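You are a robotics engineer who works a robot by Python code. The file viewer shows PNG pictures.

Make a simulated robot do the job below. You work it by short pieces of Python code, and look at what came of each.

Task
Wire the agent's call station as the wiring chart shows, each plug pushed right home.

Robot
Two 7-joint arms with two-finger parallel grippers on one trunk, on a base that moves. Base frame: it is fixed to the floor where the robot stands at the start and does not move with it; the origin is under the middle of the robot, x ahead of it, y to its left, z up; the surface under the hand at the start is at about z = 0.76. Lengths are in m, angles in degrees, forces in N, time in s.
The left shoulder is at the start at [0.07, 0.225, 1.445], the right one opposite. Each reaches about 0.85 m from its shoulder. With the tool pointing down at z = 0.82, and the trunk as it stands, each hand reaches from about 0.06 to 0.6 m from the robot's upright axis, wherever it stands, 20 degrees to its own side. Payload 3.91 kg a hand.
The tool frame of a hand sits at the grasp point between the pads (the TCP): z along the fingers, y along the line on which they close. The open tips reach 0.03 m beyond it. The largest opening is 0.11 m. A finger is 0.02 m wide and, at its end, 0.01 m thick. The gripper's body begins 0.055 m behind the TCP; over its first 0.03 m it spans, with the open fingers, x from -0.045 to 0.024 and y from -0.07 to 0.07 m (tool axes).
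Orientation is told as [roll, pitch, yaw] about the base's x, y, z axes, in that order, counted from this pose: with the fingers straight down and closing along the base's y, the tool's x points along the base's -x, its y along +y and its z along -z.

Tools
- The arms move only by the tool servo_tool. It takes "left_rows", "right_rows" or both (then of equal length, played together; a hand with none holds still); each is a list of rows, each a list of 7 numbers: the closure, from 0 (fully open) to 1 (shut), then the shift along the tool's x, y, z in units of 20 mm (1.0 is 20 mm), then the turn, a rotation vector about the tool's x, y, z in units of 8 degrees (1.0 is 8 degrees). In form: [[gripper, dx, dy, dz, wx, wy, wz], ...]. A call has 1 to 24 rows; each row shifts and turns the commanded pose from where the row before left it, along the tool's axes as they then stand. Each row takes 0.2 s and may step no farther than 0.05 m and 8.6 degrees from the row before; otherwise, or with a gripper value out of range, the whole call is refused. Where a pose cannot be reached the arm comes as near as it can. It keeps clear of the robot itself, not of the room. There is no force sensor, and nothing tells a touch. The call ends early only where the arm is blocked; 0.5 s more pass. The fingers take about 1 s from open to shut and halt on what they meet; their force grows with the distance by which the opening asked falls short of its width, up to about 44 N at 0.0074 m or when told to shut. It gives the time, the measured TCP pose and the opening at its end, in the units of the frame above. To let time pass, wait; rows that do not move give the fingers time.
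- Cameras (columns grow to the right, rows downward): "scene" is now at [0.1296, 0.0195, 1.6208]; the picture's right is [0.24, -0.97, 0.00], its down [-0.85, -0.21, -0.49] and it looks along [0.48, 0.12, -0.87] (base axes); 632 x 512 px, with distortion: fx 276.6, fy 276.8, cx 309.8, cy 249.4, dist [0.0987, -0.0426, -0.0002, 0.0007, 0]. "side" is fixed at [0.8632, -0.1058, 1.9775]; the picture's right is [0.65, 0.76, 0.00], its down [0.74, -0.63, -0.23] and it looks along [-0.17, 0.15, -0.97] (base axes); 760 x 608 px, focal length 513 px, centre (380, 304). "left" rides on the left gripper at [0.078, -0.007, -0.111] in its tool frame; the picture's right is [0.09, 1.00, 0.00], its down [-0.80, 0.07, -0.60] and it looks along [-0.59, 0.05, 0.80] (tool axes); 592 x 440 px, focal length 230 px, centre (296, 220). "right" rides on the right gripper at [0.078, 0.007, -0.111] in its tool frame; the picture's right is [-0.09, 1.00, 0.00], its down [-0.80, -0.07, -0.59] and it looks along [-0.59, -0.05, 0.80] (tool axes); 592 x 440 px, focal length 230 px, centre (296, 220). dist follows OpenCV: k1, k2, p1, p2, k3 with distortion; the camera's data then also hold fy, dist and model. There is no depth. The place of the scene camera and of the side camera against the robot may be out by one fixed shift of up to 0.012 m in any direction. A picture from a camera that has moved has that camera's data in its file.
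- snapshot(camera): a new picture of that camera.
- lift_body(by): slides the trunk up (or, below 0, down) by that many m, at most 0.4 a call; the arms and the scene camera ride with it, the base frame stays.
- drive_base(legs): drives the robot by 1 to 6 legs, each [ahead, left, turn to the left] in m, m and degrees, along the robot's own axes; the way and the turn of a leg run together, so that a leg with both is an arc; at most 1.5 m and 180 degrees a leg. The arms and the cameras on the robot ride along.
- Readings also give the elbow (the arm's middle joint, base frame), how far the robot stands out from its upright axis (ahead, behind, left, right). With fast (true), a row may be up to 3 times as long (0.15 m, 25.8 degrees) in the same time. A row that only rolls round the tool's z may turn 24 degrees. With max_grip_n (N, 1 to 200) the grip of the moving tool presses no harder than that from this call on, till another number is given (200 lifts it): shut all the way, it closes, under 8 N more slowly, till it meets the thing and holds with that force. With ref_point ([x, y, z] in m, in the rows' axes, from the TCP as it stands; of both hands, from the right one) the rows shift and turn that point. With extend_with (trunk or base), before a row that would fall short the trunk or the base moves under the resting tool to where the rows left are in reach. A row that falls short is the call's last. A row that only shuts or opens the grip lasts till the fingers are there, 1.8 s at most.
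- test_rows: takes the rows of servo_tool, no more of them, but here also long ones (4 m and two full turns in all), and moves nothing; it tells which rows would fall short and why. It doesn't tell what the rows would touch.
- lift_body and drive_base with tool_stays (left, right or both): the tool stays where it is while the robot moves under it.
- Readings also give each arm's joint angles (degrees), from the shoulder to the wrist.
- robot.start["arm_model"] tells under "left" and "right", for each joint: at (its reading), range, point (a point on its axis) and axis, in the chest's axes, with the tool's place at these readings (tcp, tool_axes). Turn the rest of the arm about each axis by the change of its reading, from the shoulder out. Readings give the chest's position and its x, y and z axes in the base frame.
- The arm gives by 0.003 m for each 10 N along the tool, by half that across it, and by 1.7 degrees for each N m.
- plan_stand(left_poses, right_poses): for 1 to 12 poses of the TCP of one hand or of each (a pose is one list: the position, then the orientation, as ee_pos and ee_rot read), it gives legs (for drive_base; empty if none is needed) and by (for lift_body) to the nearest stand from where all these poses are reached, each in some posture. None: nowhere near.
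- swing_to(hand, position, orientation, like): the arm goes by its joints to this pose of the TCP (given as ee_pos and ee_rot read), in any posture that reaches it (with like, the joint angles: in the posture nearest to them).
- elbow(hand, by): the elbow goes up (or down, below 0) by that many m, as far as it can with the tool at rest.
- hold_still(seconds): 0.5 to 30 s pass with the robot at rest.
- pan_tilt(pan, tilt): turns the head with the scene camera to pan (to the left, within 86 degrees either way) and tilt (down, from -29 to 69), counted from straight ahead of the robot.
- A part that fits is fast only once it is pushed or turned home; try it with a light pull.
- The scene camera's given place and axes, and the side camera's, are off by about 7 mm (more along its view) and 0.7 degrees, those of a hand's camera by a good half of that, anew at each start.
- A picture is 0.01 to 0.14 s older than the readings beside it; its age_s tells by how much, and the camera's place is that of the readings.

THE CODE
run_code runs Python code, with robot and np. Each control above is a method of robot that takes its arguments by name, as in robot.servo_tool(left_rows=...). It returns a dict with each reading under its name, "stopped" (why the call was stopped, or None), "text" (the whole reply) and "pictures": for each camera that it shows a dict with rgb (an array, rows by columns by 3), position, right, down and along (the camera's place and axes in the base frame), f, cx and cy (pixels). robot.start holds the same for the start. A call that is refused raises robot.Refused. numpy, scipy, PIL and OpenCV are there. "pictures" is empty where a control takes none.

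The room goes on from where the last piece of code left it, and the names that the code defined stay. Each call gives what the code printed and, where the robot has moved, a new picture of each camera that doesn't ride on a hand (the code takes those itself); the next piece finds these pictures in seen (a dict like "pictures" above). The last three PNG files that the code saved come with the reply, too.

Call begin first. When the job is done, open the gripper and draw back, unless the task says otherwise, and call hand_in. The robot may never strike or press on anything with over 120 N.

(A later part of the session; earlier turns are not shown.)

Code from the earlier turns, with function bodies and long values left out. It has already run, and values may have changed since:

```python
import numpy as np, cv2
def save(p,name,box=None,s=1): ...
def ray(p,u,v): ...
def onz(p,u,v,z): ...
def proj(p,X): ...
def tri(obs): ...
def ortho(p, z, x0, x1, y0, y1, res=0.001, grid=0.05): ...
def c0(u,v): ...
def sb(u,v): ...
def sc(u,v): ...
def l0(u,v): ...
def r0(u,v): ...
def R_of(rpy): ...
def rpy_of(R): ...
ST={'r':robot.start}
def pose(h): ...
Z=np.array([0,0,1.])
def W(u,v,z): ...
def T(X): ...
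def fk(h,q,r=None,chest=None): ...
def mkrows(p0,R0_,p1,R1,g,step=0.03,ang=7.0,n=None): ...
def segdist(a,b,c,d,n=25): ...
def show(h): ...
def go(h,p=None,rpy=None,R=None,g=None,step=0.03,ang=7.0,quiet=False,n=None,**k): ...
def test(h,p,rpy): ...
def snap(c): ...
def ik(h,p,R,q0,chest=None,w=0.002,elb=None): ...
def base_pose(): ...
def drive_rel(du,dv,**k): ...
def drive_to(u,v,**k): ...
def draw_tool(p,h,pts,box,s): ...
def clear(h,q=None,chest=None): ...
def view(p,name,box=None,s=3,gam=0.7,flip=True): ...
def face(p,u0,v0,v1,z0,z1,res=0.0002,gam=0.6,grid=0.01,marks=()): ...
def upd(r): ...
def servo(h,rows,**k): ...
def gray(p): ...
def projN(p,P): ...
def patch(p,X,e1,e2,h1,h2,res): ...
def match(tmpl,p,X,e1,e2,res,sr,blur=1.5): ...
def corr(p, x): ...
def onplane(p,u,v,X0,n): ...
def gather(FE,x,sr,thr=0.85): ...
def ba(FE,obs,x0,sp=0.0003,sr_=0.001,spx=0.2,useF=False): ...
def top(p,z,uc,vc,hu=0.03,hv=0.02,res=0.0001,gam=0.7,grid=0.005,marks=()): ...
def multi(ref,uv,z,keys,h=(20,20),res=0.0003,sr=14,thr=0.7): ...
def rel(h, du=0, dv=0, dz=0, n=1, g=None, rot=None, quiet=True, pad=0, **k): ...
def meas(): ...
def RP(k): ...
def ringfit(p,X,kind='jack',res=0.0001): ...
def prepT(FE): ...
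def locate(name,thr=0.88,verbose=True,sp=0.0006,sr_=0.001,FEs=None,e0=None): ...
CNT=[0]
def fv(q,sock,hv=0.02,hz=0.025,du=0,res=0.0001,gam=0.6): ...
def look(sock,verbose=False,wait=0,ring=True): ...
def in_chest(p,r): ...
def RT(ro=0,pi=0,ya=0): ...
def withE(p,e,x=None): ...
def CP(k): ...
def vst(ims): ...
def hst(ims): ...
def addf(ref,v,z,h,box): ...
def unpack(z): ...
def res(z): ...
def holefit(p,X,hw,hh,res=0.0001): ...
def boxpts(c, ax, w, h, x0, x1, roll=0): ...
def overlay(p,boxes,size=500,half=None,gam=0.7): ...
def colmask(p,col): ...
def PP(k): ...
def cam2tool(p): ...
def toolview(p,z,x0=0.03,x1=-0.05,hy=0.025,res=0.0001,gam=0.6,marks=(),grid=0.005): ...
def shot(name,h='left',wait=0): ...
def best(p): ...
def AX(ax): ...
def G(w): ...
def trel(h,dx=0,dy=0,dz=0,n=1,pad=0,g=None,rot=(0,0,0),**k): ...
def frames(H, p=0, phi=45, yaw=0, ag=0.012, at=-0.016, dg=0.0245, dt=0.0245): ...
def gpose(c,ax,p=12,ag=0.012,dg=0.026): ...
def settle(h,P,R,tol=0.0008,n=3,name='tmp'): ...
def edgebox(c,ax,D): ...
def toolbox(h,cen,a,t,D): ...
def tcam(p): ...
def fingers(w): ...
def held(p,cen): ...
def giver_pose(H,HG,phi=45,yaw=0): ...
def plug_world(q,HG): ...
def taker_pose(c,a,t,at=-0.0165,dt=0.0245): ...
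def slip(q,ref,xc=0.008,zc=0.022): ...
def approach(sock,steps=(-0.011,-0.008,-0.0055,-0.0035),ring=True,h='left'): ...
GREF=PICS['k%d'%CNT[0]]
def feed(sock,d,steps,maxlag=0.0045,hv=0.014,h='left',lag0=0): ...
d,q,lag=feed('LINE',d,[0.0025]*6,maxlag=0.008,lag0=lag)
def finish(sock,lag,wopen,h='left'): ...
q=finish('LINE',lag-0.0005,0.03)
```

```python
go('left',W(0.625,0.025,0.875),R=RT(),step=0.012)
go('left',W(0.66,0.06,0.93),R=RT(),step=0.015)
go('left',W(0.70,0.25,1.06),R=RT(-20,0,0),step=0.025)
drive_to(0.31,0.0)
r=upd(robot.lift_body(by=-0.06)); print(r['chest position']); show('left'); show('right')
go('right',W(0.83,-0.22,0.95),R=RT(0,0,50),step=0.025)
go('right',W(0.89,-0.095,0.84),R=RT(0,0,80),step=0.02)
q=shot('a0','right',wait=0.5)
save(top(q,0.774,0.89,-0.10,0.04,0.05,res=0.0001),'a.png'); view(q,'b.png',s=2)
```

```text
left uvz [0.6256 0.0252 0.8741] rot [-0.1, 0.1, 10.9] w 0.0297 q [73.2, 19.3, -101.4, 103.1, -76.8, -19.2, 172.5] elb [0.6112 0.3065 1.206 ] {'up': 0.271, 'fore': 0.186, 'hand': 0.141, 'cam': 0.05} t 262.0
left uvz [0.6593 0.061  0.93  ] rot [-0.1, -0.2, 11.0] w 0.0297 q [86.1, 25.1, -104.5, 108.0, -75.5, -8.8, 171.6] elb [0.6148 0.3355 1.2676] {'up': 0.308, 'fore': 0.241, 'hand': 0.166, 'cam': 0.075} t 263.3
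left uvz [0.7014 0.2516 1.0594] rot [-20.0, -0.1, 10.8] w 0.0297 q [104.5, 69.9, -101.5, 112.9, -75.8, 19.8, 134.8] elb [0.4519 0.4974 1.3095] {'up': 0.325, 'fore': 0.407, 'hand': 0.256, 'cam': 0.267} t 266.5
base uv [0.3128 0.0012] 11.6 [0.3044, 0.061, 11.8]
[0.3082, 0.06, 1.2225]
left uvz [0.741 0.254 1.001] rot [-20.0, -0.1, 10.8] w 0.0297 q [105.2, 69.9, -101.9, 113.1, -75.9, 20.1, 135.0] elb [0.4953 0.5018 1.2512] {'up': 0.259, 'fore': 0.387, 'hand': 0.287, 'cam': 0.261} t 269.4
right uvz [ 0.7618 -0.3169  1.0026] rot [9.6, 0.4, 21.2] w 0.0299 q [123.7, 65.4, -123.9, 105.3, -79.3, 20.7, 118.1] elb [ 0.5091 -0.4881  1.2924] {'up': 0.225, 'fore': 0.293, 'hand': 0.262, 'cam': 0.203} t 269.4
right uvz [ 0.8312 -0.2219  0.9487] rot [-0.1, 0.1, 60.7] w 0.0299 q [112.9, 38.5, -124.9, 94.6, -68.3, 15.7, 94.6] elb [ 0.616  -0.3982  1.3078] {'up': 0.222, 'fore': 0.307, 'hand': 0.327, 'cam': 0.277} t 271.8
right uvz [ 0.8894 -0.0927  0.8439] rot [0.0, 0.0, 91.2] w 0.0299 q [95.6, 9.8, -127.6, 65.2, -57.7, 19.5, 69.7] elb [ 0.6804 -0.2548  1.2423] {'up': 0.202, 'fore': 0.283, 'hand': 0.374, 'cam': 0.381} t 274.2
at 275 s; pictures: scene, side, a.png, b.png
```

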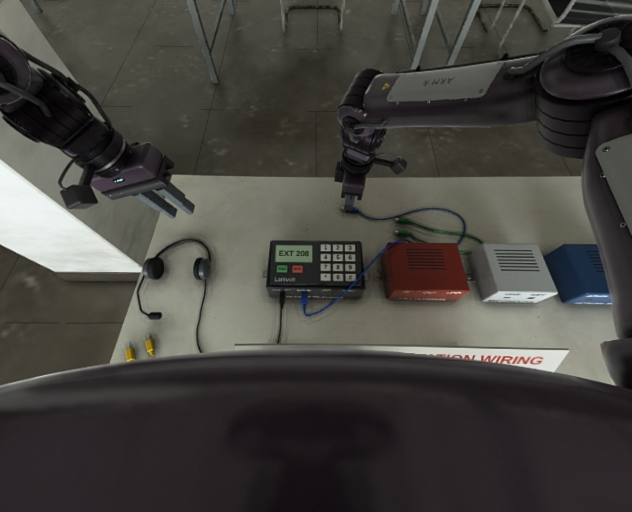

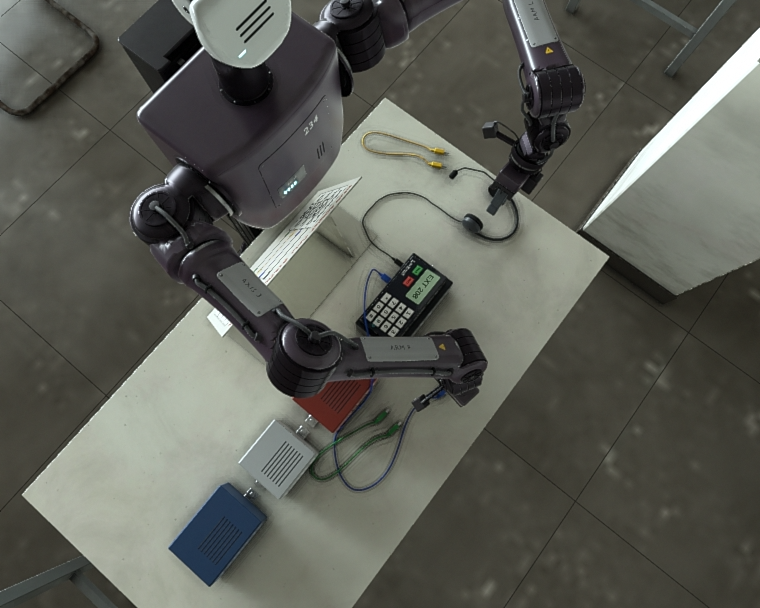

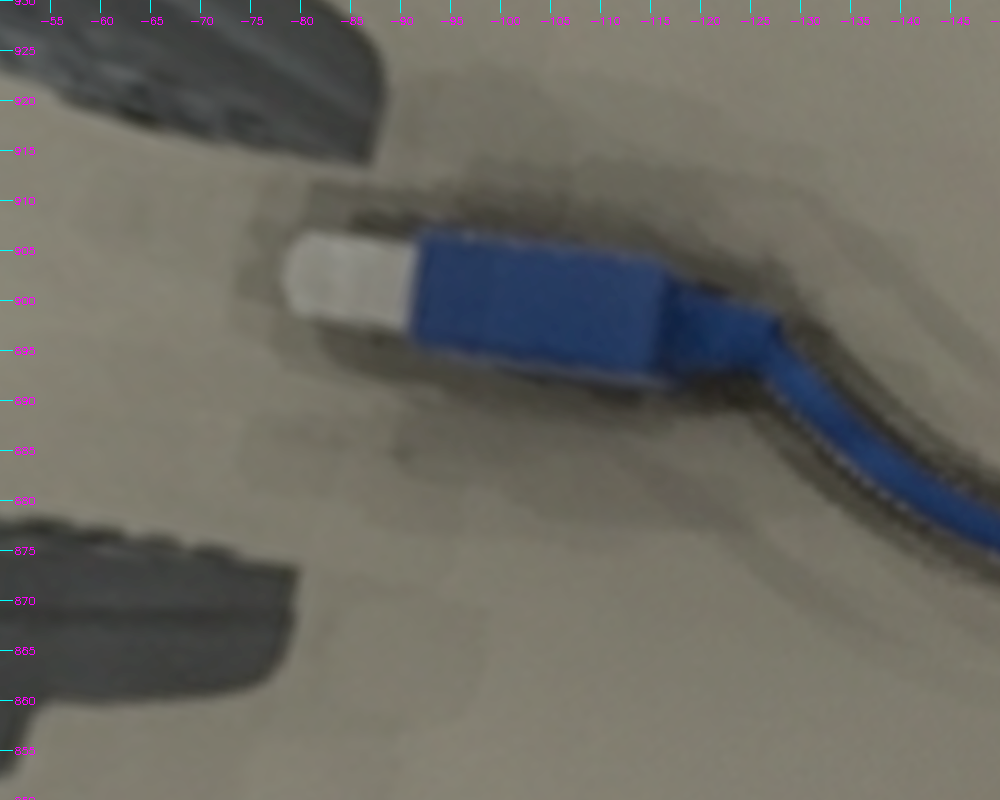

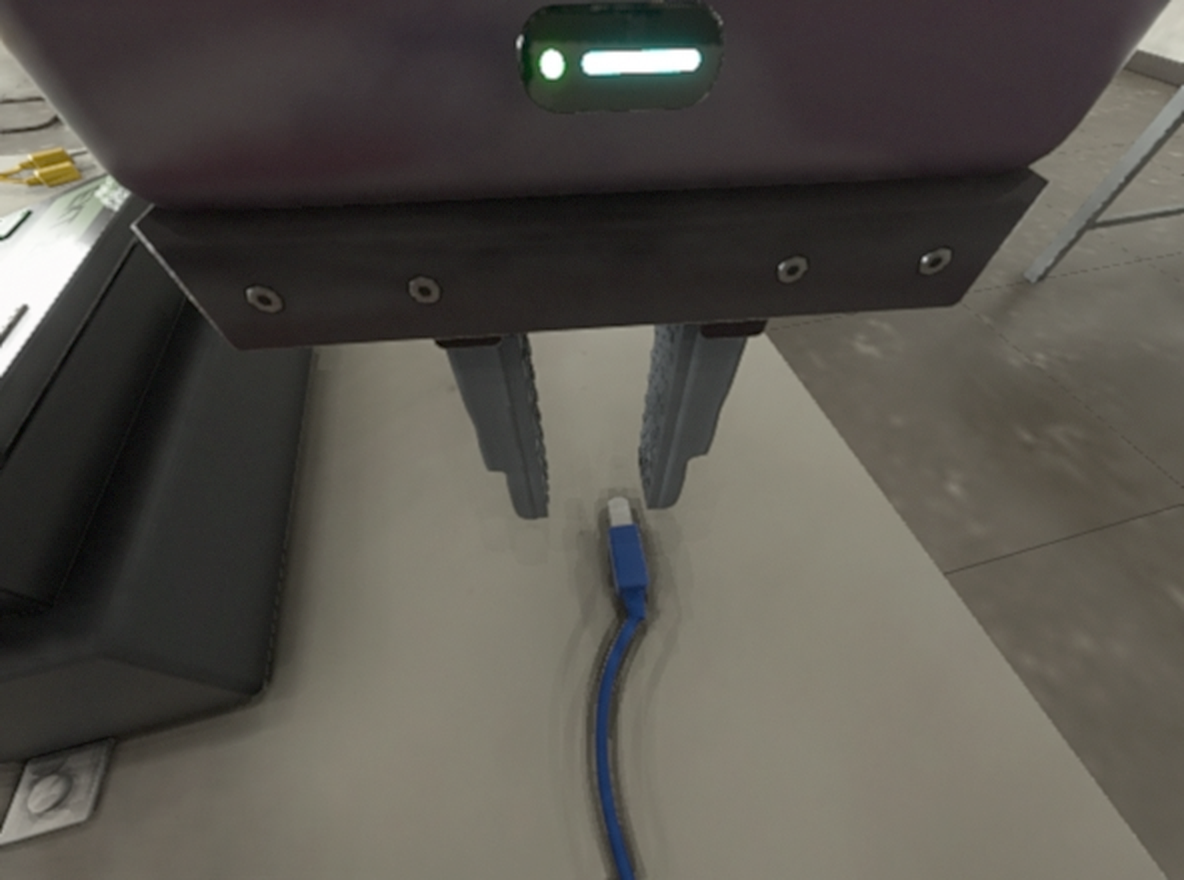

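```python
cB=W(0.9013,-0.0913,0.767); axB=83.5
PG,RG=gpose(cB,axB,ag=0.0135)
go('right',PG+Z*0.02,R=RG,g=G(0.026),step=0.012)
go('right',PG+Z*0.004,R=RG,step=0.006)
q=settle('right',PG+Z*0.0003,RG,name='a1'); P,R=best(q); print(T(P))
save(hst([toolview(q,0.0207,x0=0.05,x1=-0.03),toolview(q,0.03,x0=0.05,x1=-0.03)]),'a.png')
```

```text
right uvz [ 0.9031 -0.0729  0.8133] rot [-0.1, 11.8, 94.7] w 0.0255 q [84.7, -9.0, -130.8, 36.4, -70.2, 21.3, 57.4] elb [ 0.6735 -0.1567  1.1885] {'up': 0.181, 'fore': 0.239, 'hand': 0.389, 'cam': 0.404} t 276.6
right uvz [ 0.9048 -0.0718  0.7952] rot [0.0, 12.2, 94.8] w 0.0255 q [80.9, -12.5, -134.4, 29.0, -69.4, 24.1, 55.7] elb [ 0.6685 -0.1428  1.1683] {'up': 0.171, 'fore': 0.22, 'hand': 0.389, 'cam': 0.41} t 278.2
  settle err mm [-0.4 -0.5 -2.2] deg [ 0.22 -0.08 -0.2 ]
  settle err mm [ 0.7 -0.1  0.3] deg [ 0.23 -0.16 -0.14]
[ 0.9027 -0.0724  0.7924]
at 279 s; pictures: scene, side, a.png
```

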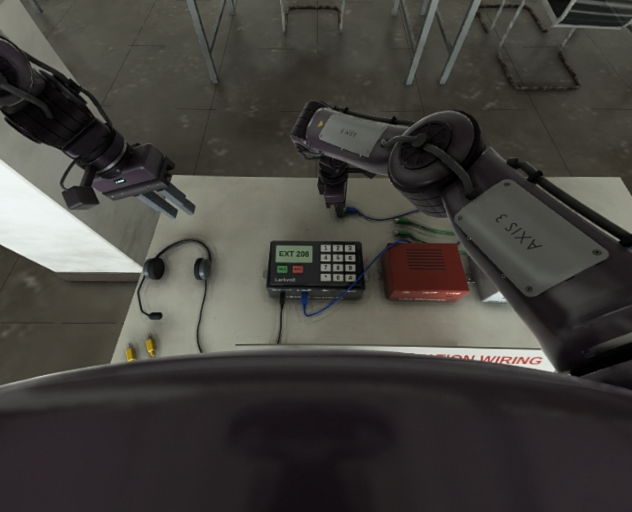

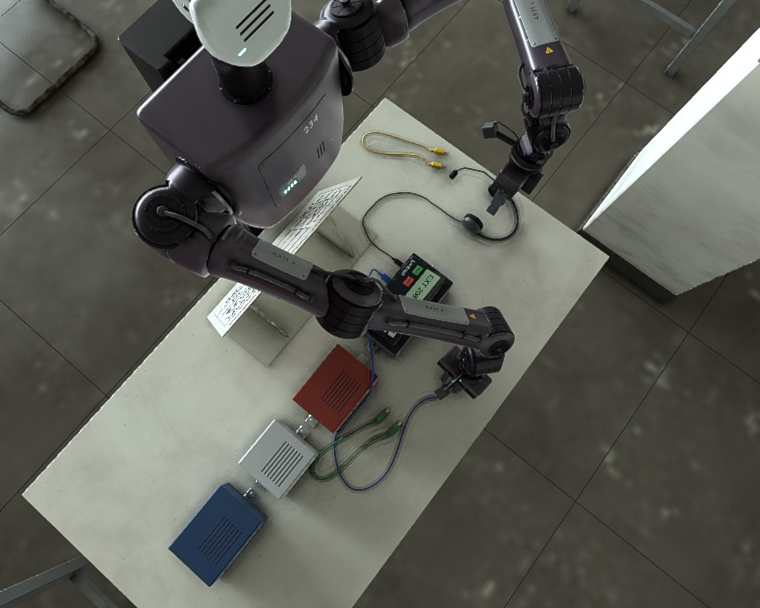

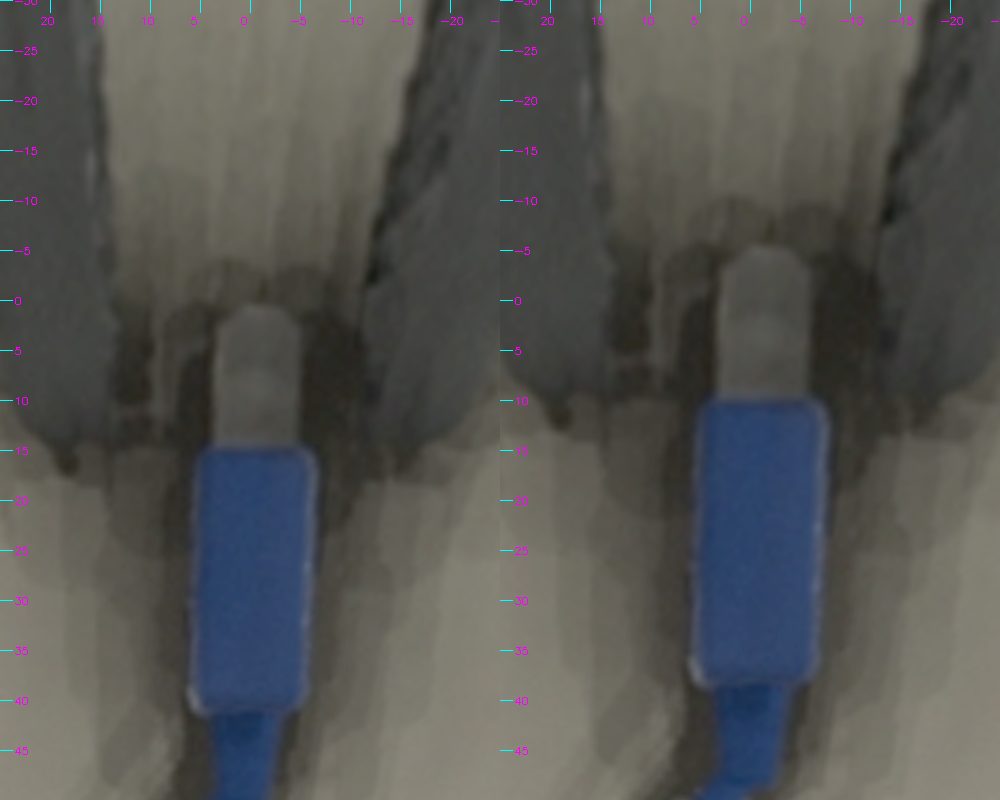

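```python
a,s_=AX(axB)
rel('right',*T(-a*0.0012-s_*0.0007-Z*0.0004),pad=1)
rel('right',g=G(0.013),pad=2); rel('right',g=1.0,pad=2,quiet=False)
qa=shot('a2','right')
rel('right',0,0,0.03,n=4)
rel('right',-0.02,-0.02,0.09,n=8,quiet=False)
r=upd(robot.lift_body(by=0.065)); drive_to(0.27,0.0); show('right')
qb=shot('a3','right')
HG=held(12,[0.0114,0.0007,0.0271])
H=W(0.73,-0.06,0.98)
PG,RG=giver_pose(H,HG)
go('right',W(0.80,-0.08,1.0),R=RT(0,12,50),step=0.02)
go('right',PG,R=RG,step=0.02,ang=6)
qr=shot('a4','right',wait=0.5)
save(hst([toolview(x,0.0205,x0=0.06,x1=-0.02) for x in (qa,qb,qr)]),'a.png')
```

```text
right uvz [ 0.9037 -0.073   0.7929] rot [0.3, 12.3, 94.8] w 0.0065 q [80.5, -12.8, -134.9, 28.3, -69.3, 24.5, 55.4] elb [ 0.6662 -0.1434  1.1654] {'up': 0.17, 'fore': 0.218, 'hand': 0.388, 'cam': 0.411} t 281.8
right uvz [ 0.8834 -0.0945  0.9117] rot [0.3, 12.3, 94.8] w 0.0065 q [99.5, 3.4, -122.0, 60.6, -78.2, 18.1, 62.1] elb [ 0.6789 -0.2231  1.2667] {'up': 0.209, 'fore': 0.3, 'hand': 0.379, 'cam': 0.379} t 286.3
base uv [0.2675 0.0002] 11.6 [0.2653, 0.0492, 11.6]
right uvz [ 0.84   -0.0959  0.9776] rot [0.1, 12.3, 94.8] w 0.0065 q [100.3, 3.1, -123.3, 60.9, -77.3, 19.3, 62.5] elb [ 0.6372 -0.2227  1.3306] {'up': 0.28, 'fore': 0.336, 'hand': 0.341, 'cam': 0.349} t 289.2
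right uvz [ 0.8037 -0.0792  1.0004] rot [0.0, 12.2, 60.9] w 0.0065 q [106.2, 4.2, -125.2, 70.1, -75.9, 29.2, 101.8] elb [ 0.6303 -0.2269  1.3621] {'up': 0.29, 'fore': 0.356, 'hand': 0.305, 'cam': 0.286} t 290.9
right uvz [ 0.746  -0.0784  0.9964] rot [45.5, 8.3, 19.5] w 0.0065 q [83.3, 47.3, -97.6, 93.4, -51.9, 33.8, 138.3] elb [ 0.5583 -0.4295  1.2611] {'up': 0.243, 'fore': 0.251, 'hand': 0.25, 'cam': 0.195} t 294.4
at 295 s; pictures: scene, side, a.png
```

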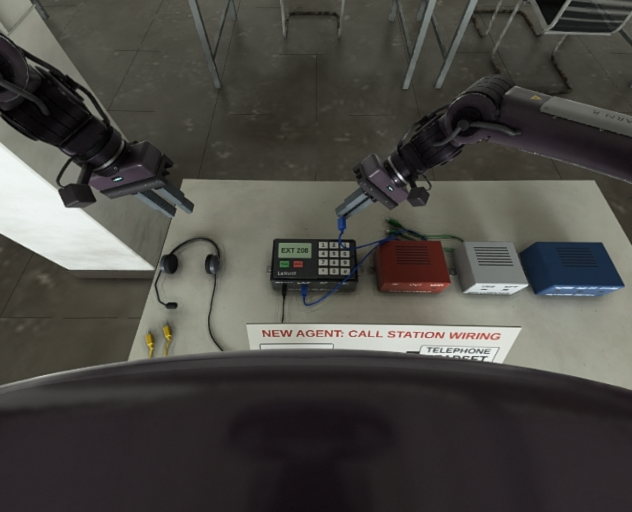

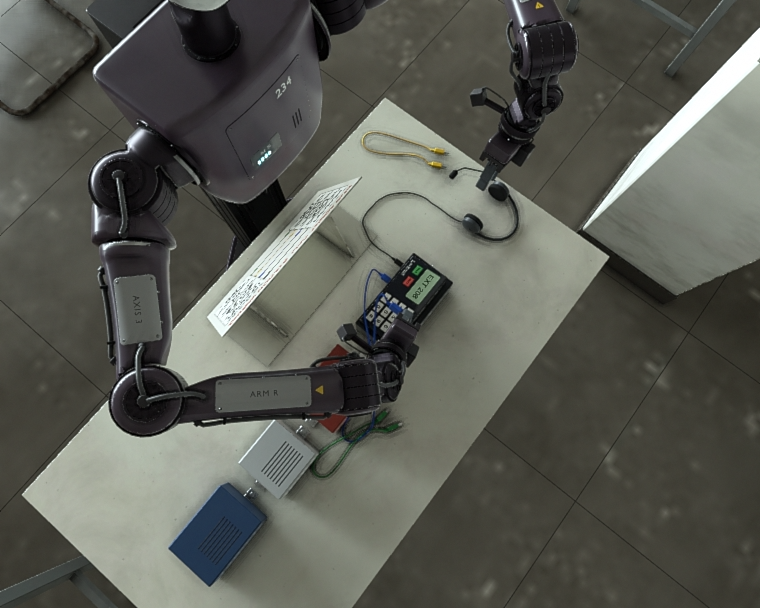

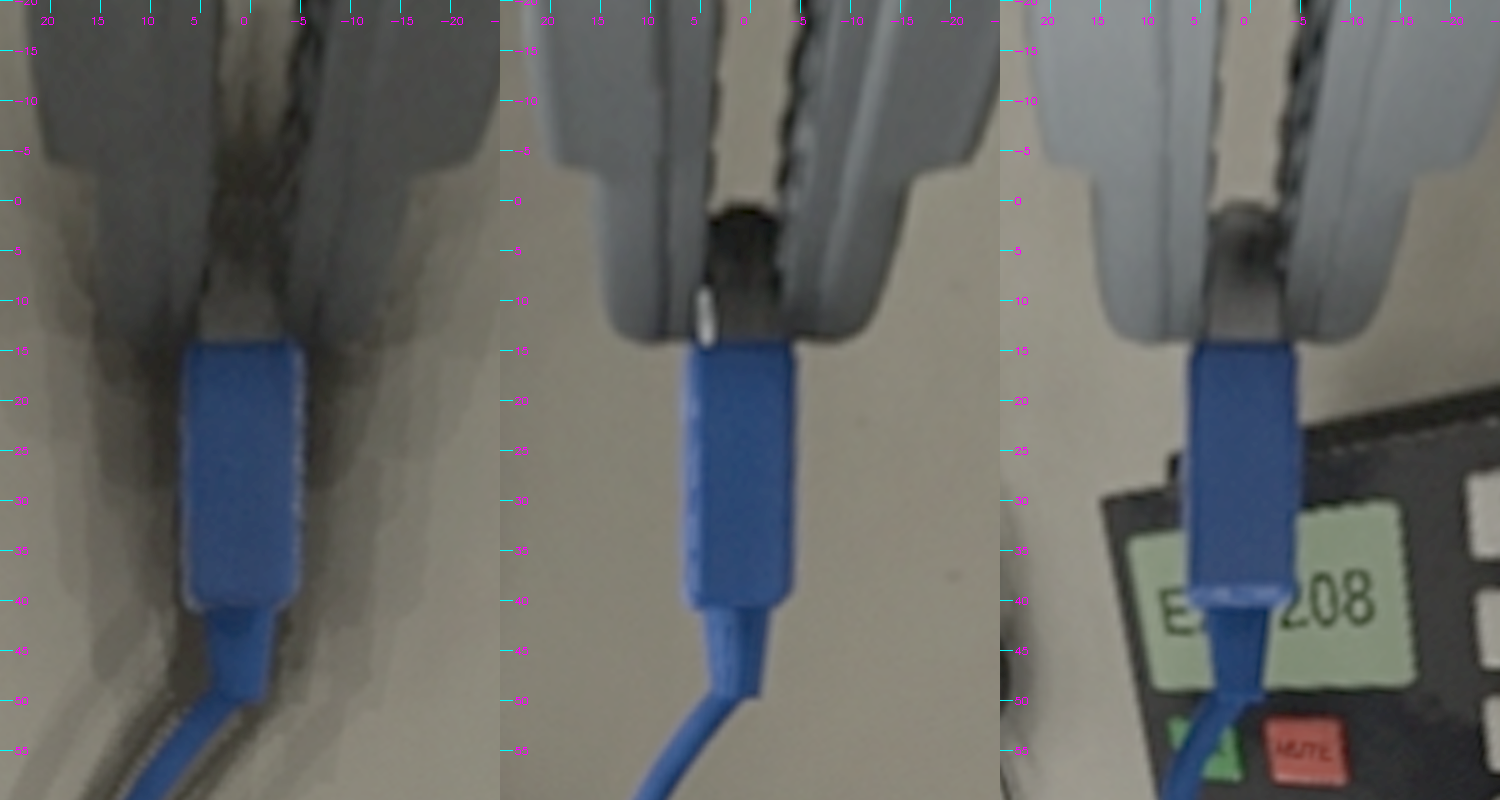

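```python
HG=held(12,[0.0124,0.0007,0.0275])
def handover1(HG,wopen=0.032,tag='x',at=-0.0168):
    qr=shot(tag+'0','right'); c_,a_,t_=plug_world(qr,HG)
    PK,RK=taker_pose(c_,a_,t_,at=at)
    go('left',PK-RK[:,2]*0.12,R=RK,g=G(wopen),step=0.025,ang=6)
    go('left',PK-RK[:,2]*0.05,R=RK,step=0.015)
    go('left',PK-RK[:,2]*0.022,R=RK,step=0.007)
    ql=shot(tag+'1','left',wait=0.5); qr=shot(tag+'2','right')
    P,R=best(ql); c_,a_,t_=plug_world(qr,HG); ct=R.T@(c_-P); print(ct)
    return ql,qr,ct
ql_,qr,ct=handover1(HG,tag='ha')
save(hst([toolview(ql_,ct[2]-0.0055,x0=0.04,x1=-0.04),toolview(qr,0.02,x0=0.06,x1=-0.02,hy=0.045)]),'a.png'); view(ql_,'b.png',s=2)
```

```text
left uvz [0.7094 0.042  1.0838] rot [-44.7, -0.2, 11.1] w 0.0317 q [91.5, 54.6, -94.3, 116.1, -45.9, 19.2, 157.9] elb [0.522  0.4584 1.2918] {'up': 0.328, 'fore': 0.333, 'hand': 0.22, 'cam': 0.188} t 297.6
left uvz [ 0.7108 -0.0076  1.031 ] rot [-45.2, -0.2, 10.7] w 0.0317 q [84.4, 45.1, -96.2, 111.0, -40.8, 12.0, 156.2] elb [0.559  0.4234 1.2658] {'up': 0.323, 'fore': 0.288, 'hand': 0.213, 'cam': 0.152} t 299.3
left uvz [ 0.7126 -0.0282  1.0121] rot [-45.2, -0.2, 10.7] w 0.0317 q [82.0, 41.2, -96.8, 108.3, -39.2, 9.6, 155.6] elb [0.5728 0.4096 1.2548] {'up': 0.318, 'fore': 0.274, 'hand': 0.214, 'cam': 0.143} t 300.7
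[-0.0165 -0.0003  0.0471]
at 301 s; pictures: scene, side, a.png, b.png
```

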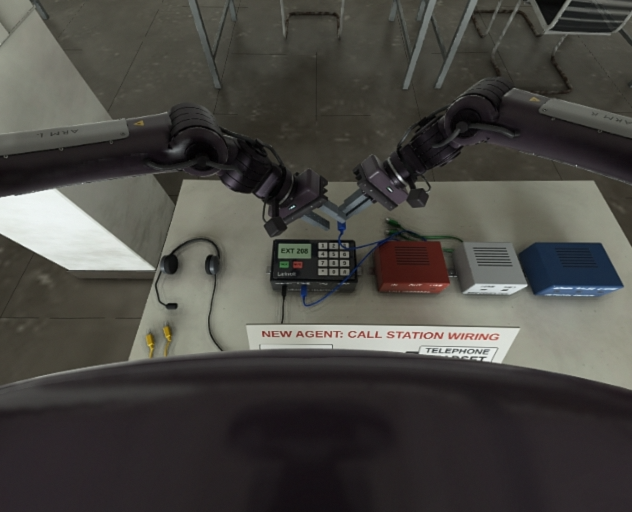

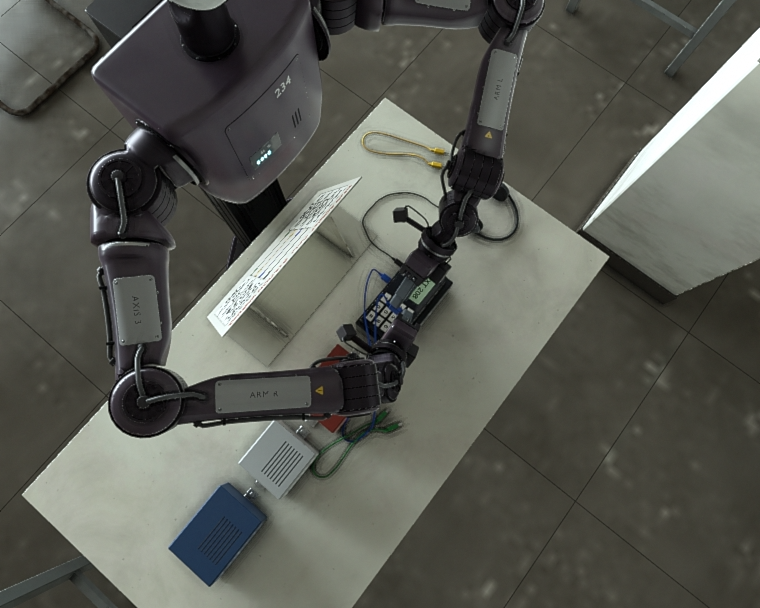

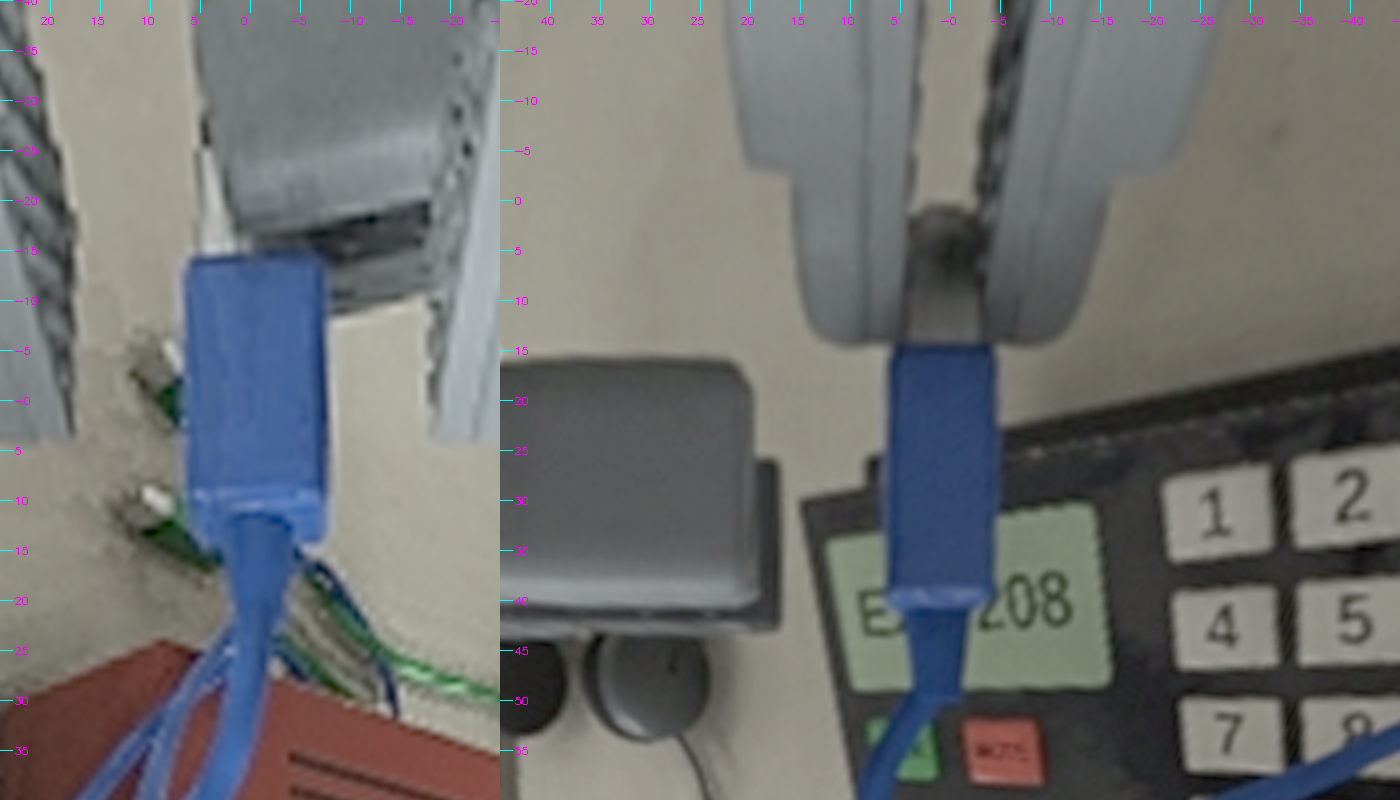

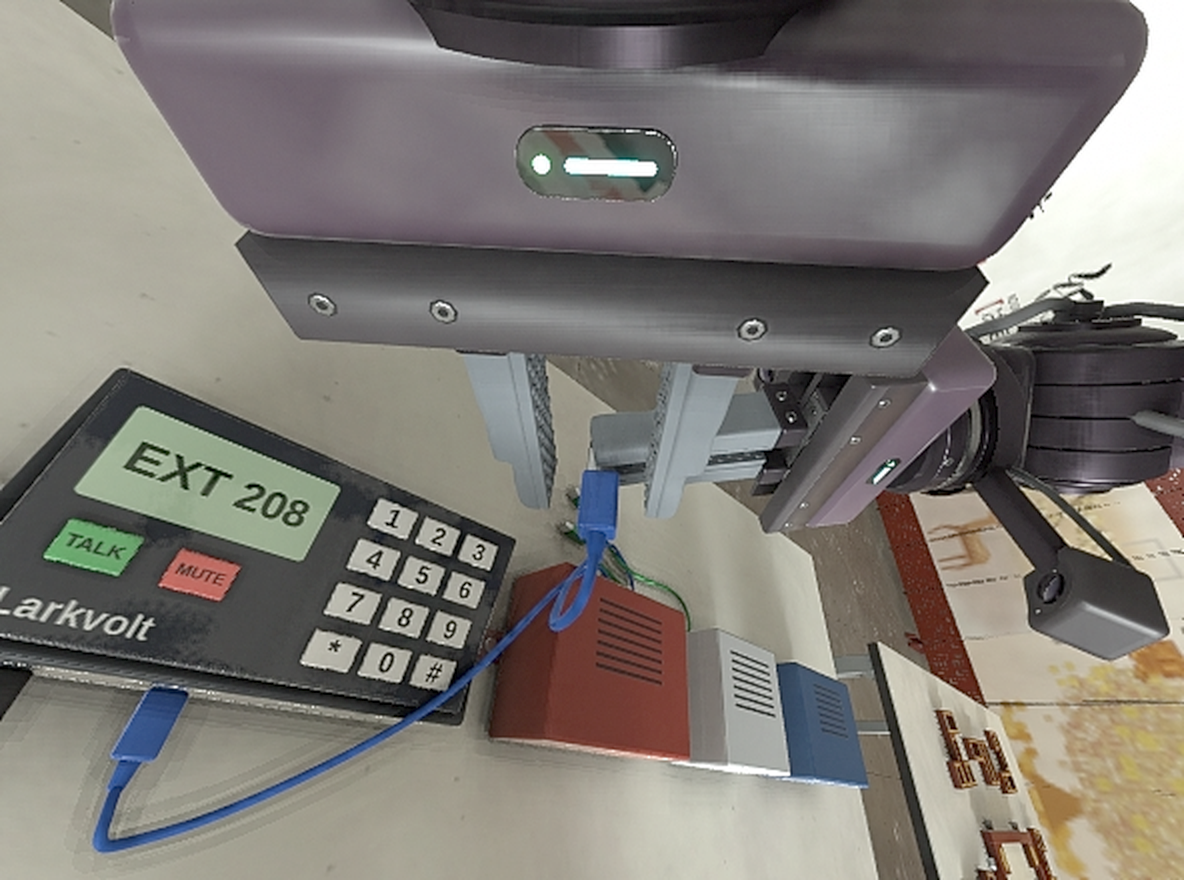

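```python
def handover2(dx,dy,dz,wmid,tag,wopen=0.03):
    trel('left',dx,dy,dz,n=6,pad=1)
    q0=shot(tag+'3','left'); qr0=shot(tag+'4','right')
    trel('left',g=G(wmid),pad=2); trel('left',g=1.0,pad=2); show('left')
    w=ST['r']['left_gripper_width']
    if not (wmid-0.007<w<wmid): raise RuntimeError('unexpected width')
    trel('right',g=G(wopen),pad=3)
    qr1=shot(tag+'5','right')
    trel('right',-0.004,0,-0.022,n=3,pad=1)
    q3=shot(tag+'6','left'); qr2=shot(tag+'7','right')
    return q0,qr0,qr1,q3,qr2
q0,qr0,qr1,q3,qr2=handover2(0.0017,0,0.024,0.018,'ha')
save(hst([toolview(q3,0.0195,x0=0.04,x1=-0.04),toolview(qr1,0.02,x0=0.06,x1=-0.02,hy=0.025),toolview(qr2,0.042,x0=0.06,x1=-0.02,hy=0.025)]),'a.png')
```

```text
left uvz [ 0.7091 -0.0439  0.9946] rot [-45.2, -0.1, 10.6] w 0.0137 q [81.2, 37.9, -99.0, 106.5, -36.7, 8.0, 155.8] elb [0.5809 0.3973 1.2487] {'up': 0.314, 'fore': 0.26, 'hand': 0.21, 'cam': 0.133} t 305.4
at 308 s; pictures: scene, side, a.png
```

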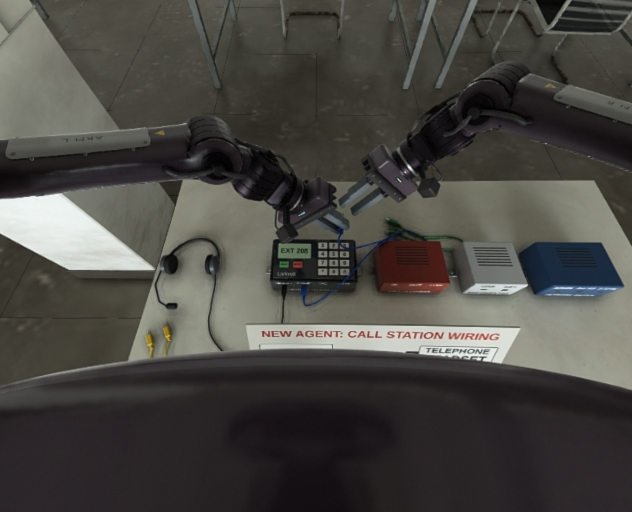

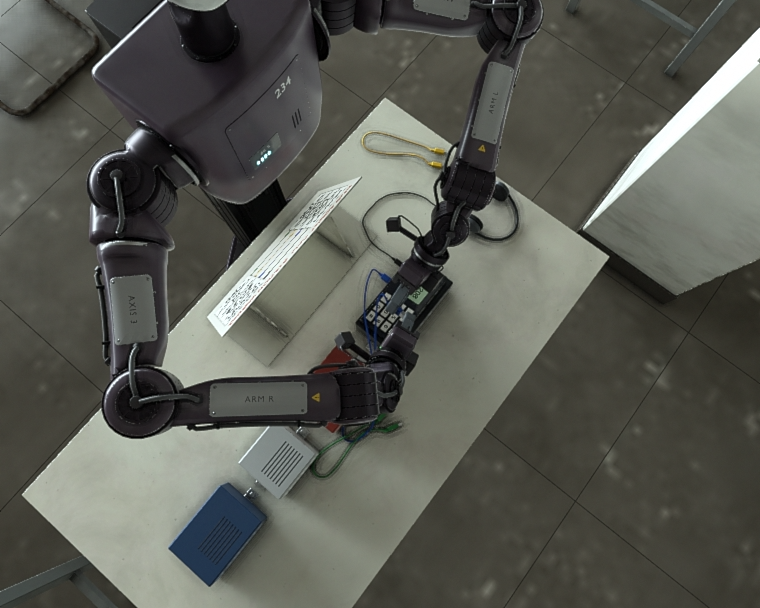

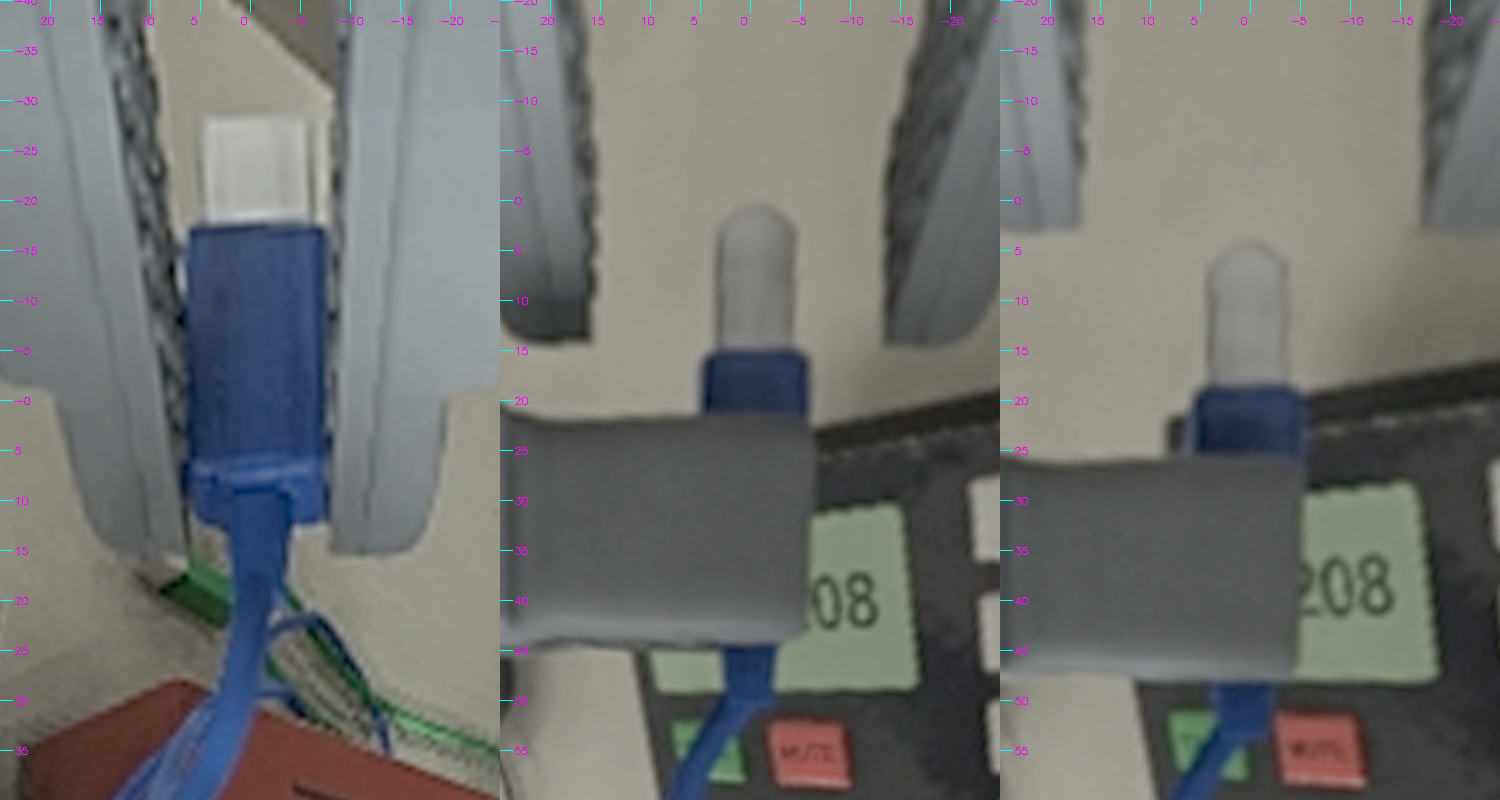

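```python
TIP=np.array([-0.0318,-0.0005,0.0252])
trel('right',0,0,-0.05,n=3)
go('right',W(0.66,-0.42,1.03),R=RT(15,0,0),step=0.03)
go('left',W(0.72,-0.03,1.02),R=RT(-15,0,0),step=0.015,ang=5)
r=upd(robot.lift_body(by=0.155)); print(r['chest position']); show('left'); show('right')
q=shot('x0','left',wait=0.5); view(q,'b.png',s=2)
S=snap('side'); view(S,'a.png',(260,260,500,520),4,flip=False)
```

```text
right uvz [ 0.6611 -0.4197  1.0282] rot [15.2, 0.0, 10.9] w 0.0298 q [97.1, 89.1, -98.4, 103.8, -84.3, 14.2, 105.7] elb [ 0.3705 -0.5239  1.2949] {'up': 0.302, 'fore': 0.315, 'hand': 0.188, 'cam': 0.186} t 312.4
left uvz [ 0.7209 -0.0297  1.0205] rot [-14.8, -0.3, 11.0] w 0.0137 q [97.1, 19.6, -101.0, 98.7, -65.6, 7.5, 170.1] elb [0.6236 0.3083 1.3216] {'up': 0.317, 'fore': 0.323, 'hand': 0.223, 'cam': 0.171} t 314.4
!! right hand out of reach, approached as far as the arm can: row 1
[0.2718, 0.0474, 1.4437]
left uvz [ 0.7211 -0.0301  1.1701] rot [-14.8, -0.3, 11.0] w 0.0137 q [96.9, 19.5, -101.4, 98.7, -65.2, 7.4, 170.1] elb [0.6261 0.3068 1.4744] {'up': 0.454, 'fore': 0.452, 'hand': 0.265, 'cam': 0.291} t 316.8
right uvz [ 0.6607 -0.421   1.1781] rot [15.2, 0.0, 10.9] w 0.0298 q [118.2, 89.0, -119.6, 103.9, -84.2, 14.6, 105.8] elb [ 0.3688 -0.5225  1.4462] {'up': 0.439, 'fore': 0.447, 'hand': 0.242, 'cam': 0.304} t 316.8
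at 317 s; pictures: scene, side, b.png, a.png
```

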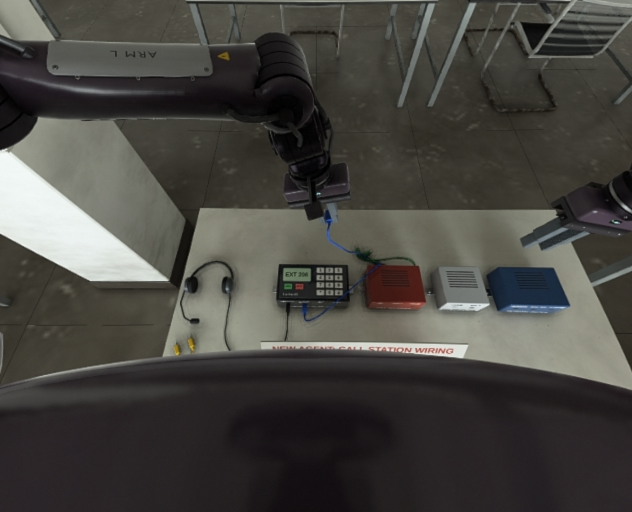

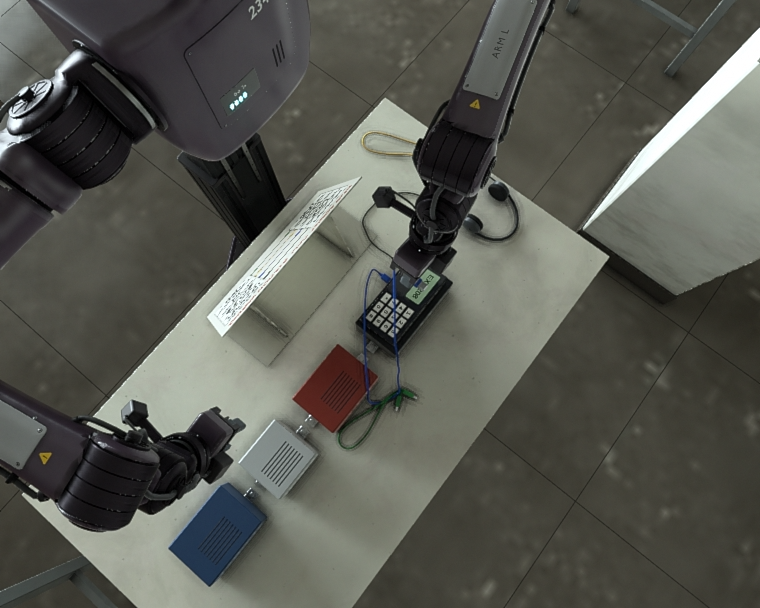

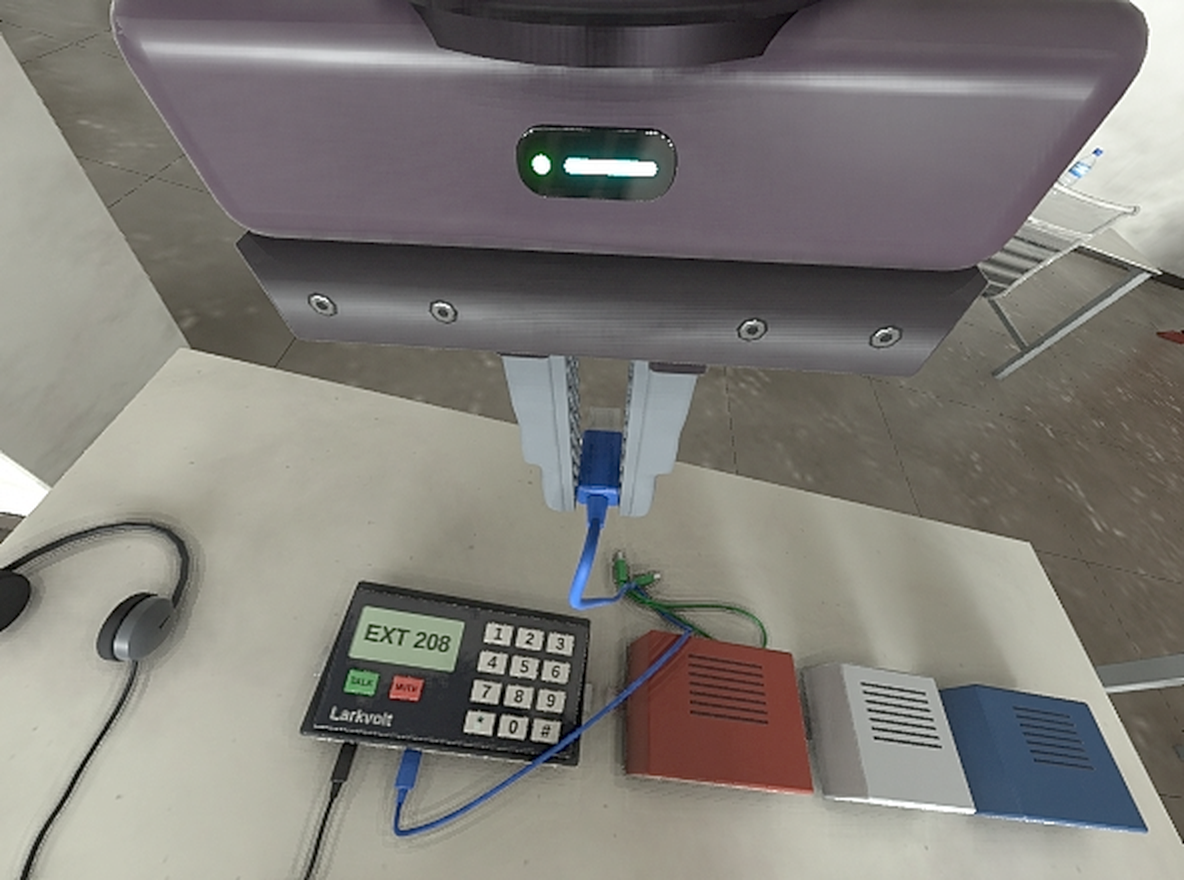

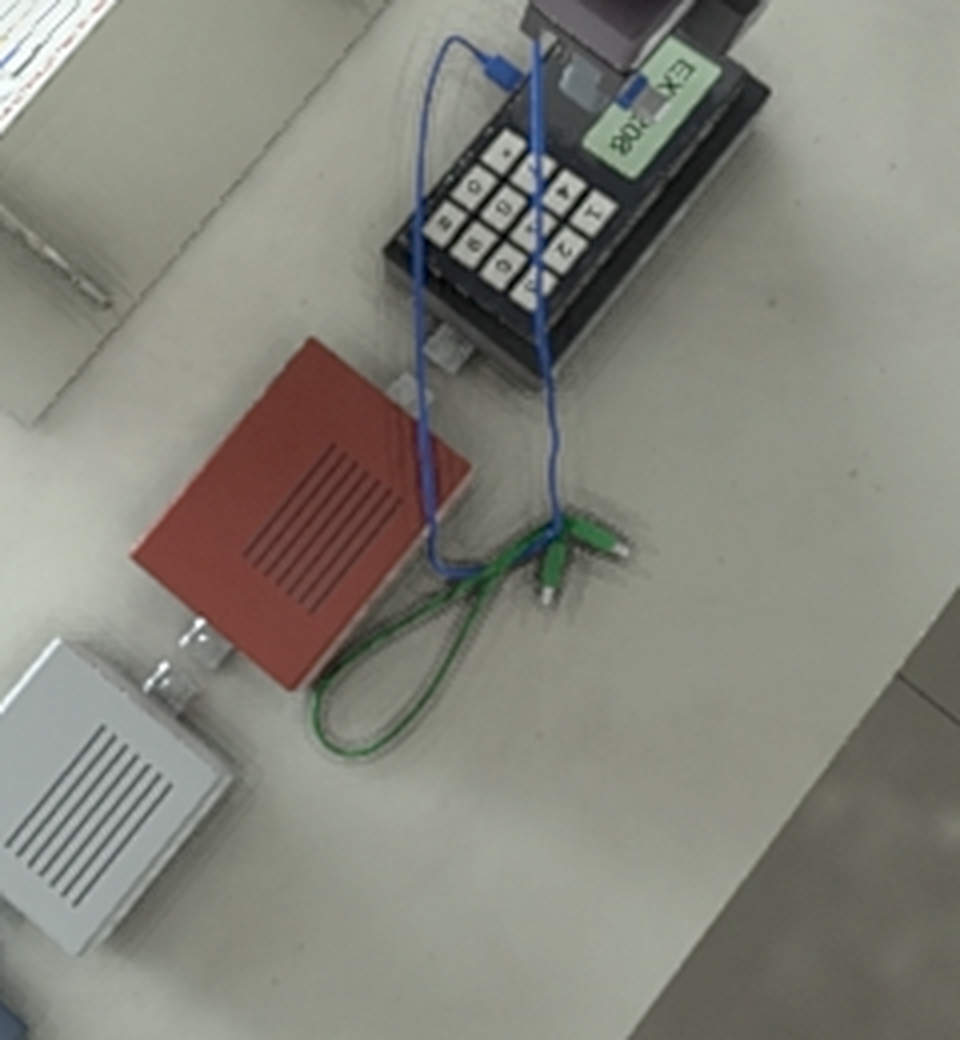

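```python
go('right',W(0.74,-0.40,1.08),R=RT(0,0,40),step=0.03)
go('right',W(0.80,-0.29,0.94),R=RT(0,-10,75),step=0.025)
q=shot('x1','right',wait=0.5); view(q,'b.png',(100,0,492,290),3.5)
save(top(q,0.765,0.84,-0.22,0.07,0.10,res=0.00015,grid=0.01),'a.png')
```

```text
right uvz [ 0.7408 -0.401   1.0822] rot [-0.2, -0.3, 51.0] w 0.0298 q [102.8, 64.3, -125.6, 92.1, -65.4, 4.3, 77.6] elb [ 0.4892 -0.4884  1.464 ] {'up': 0.433, 'fore': 0.402, 'hand': 0.261, 'cam': 0.28} t 319.6
right uvz [ 0.8012 -0.2881  0.9354] rot [0.3, -10.1, 86.2] w 0.0298 q [79.1, 40.4, -123.8, 68.8, -41.0, 12.4, 49.7] elb [ 0.5743 -0.4072  1.3847] {'up': 0.372, 'fore': 0.319, 'hand': 0.296, 'cam': 0.285} t 321.8
at 322 s; pictures: scene, side, b.png, a.png
```

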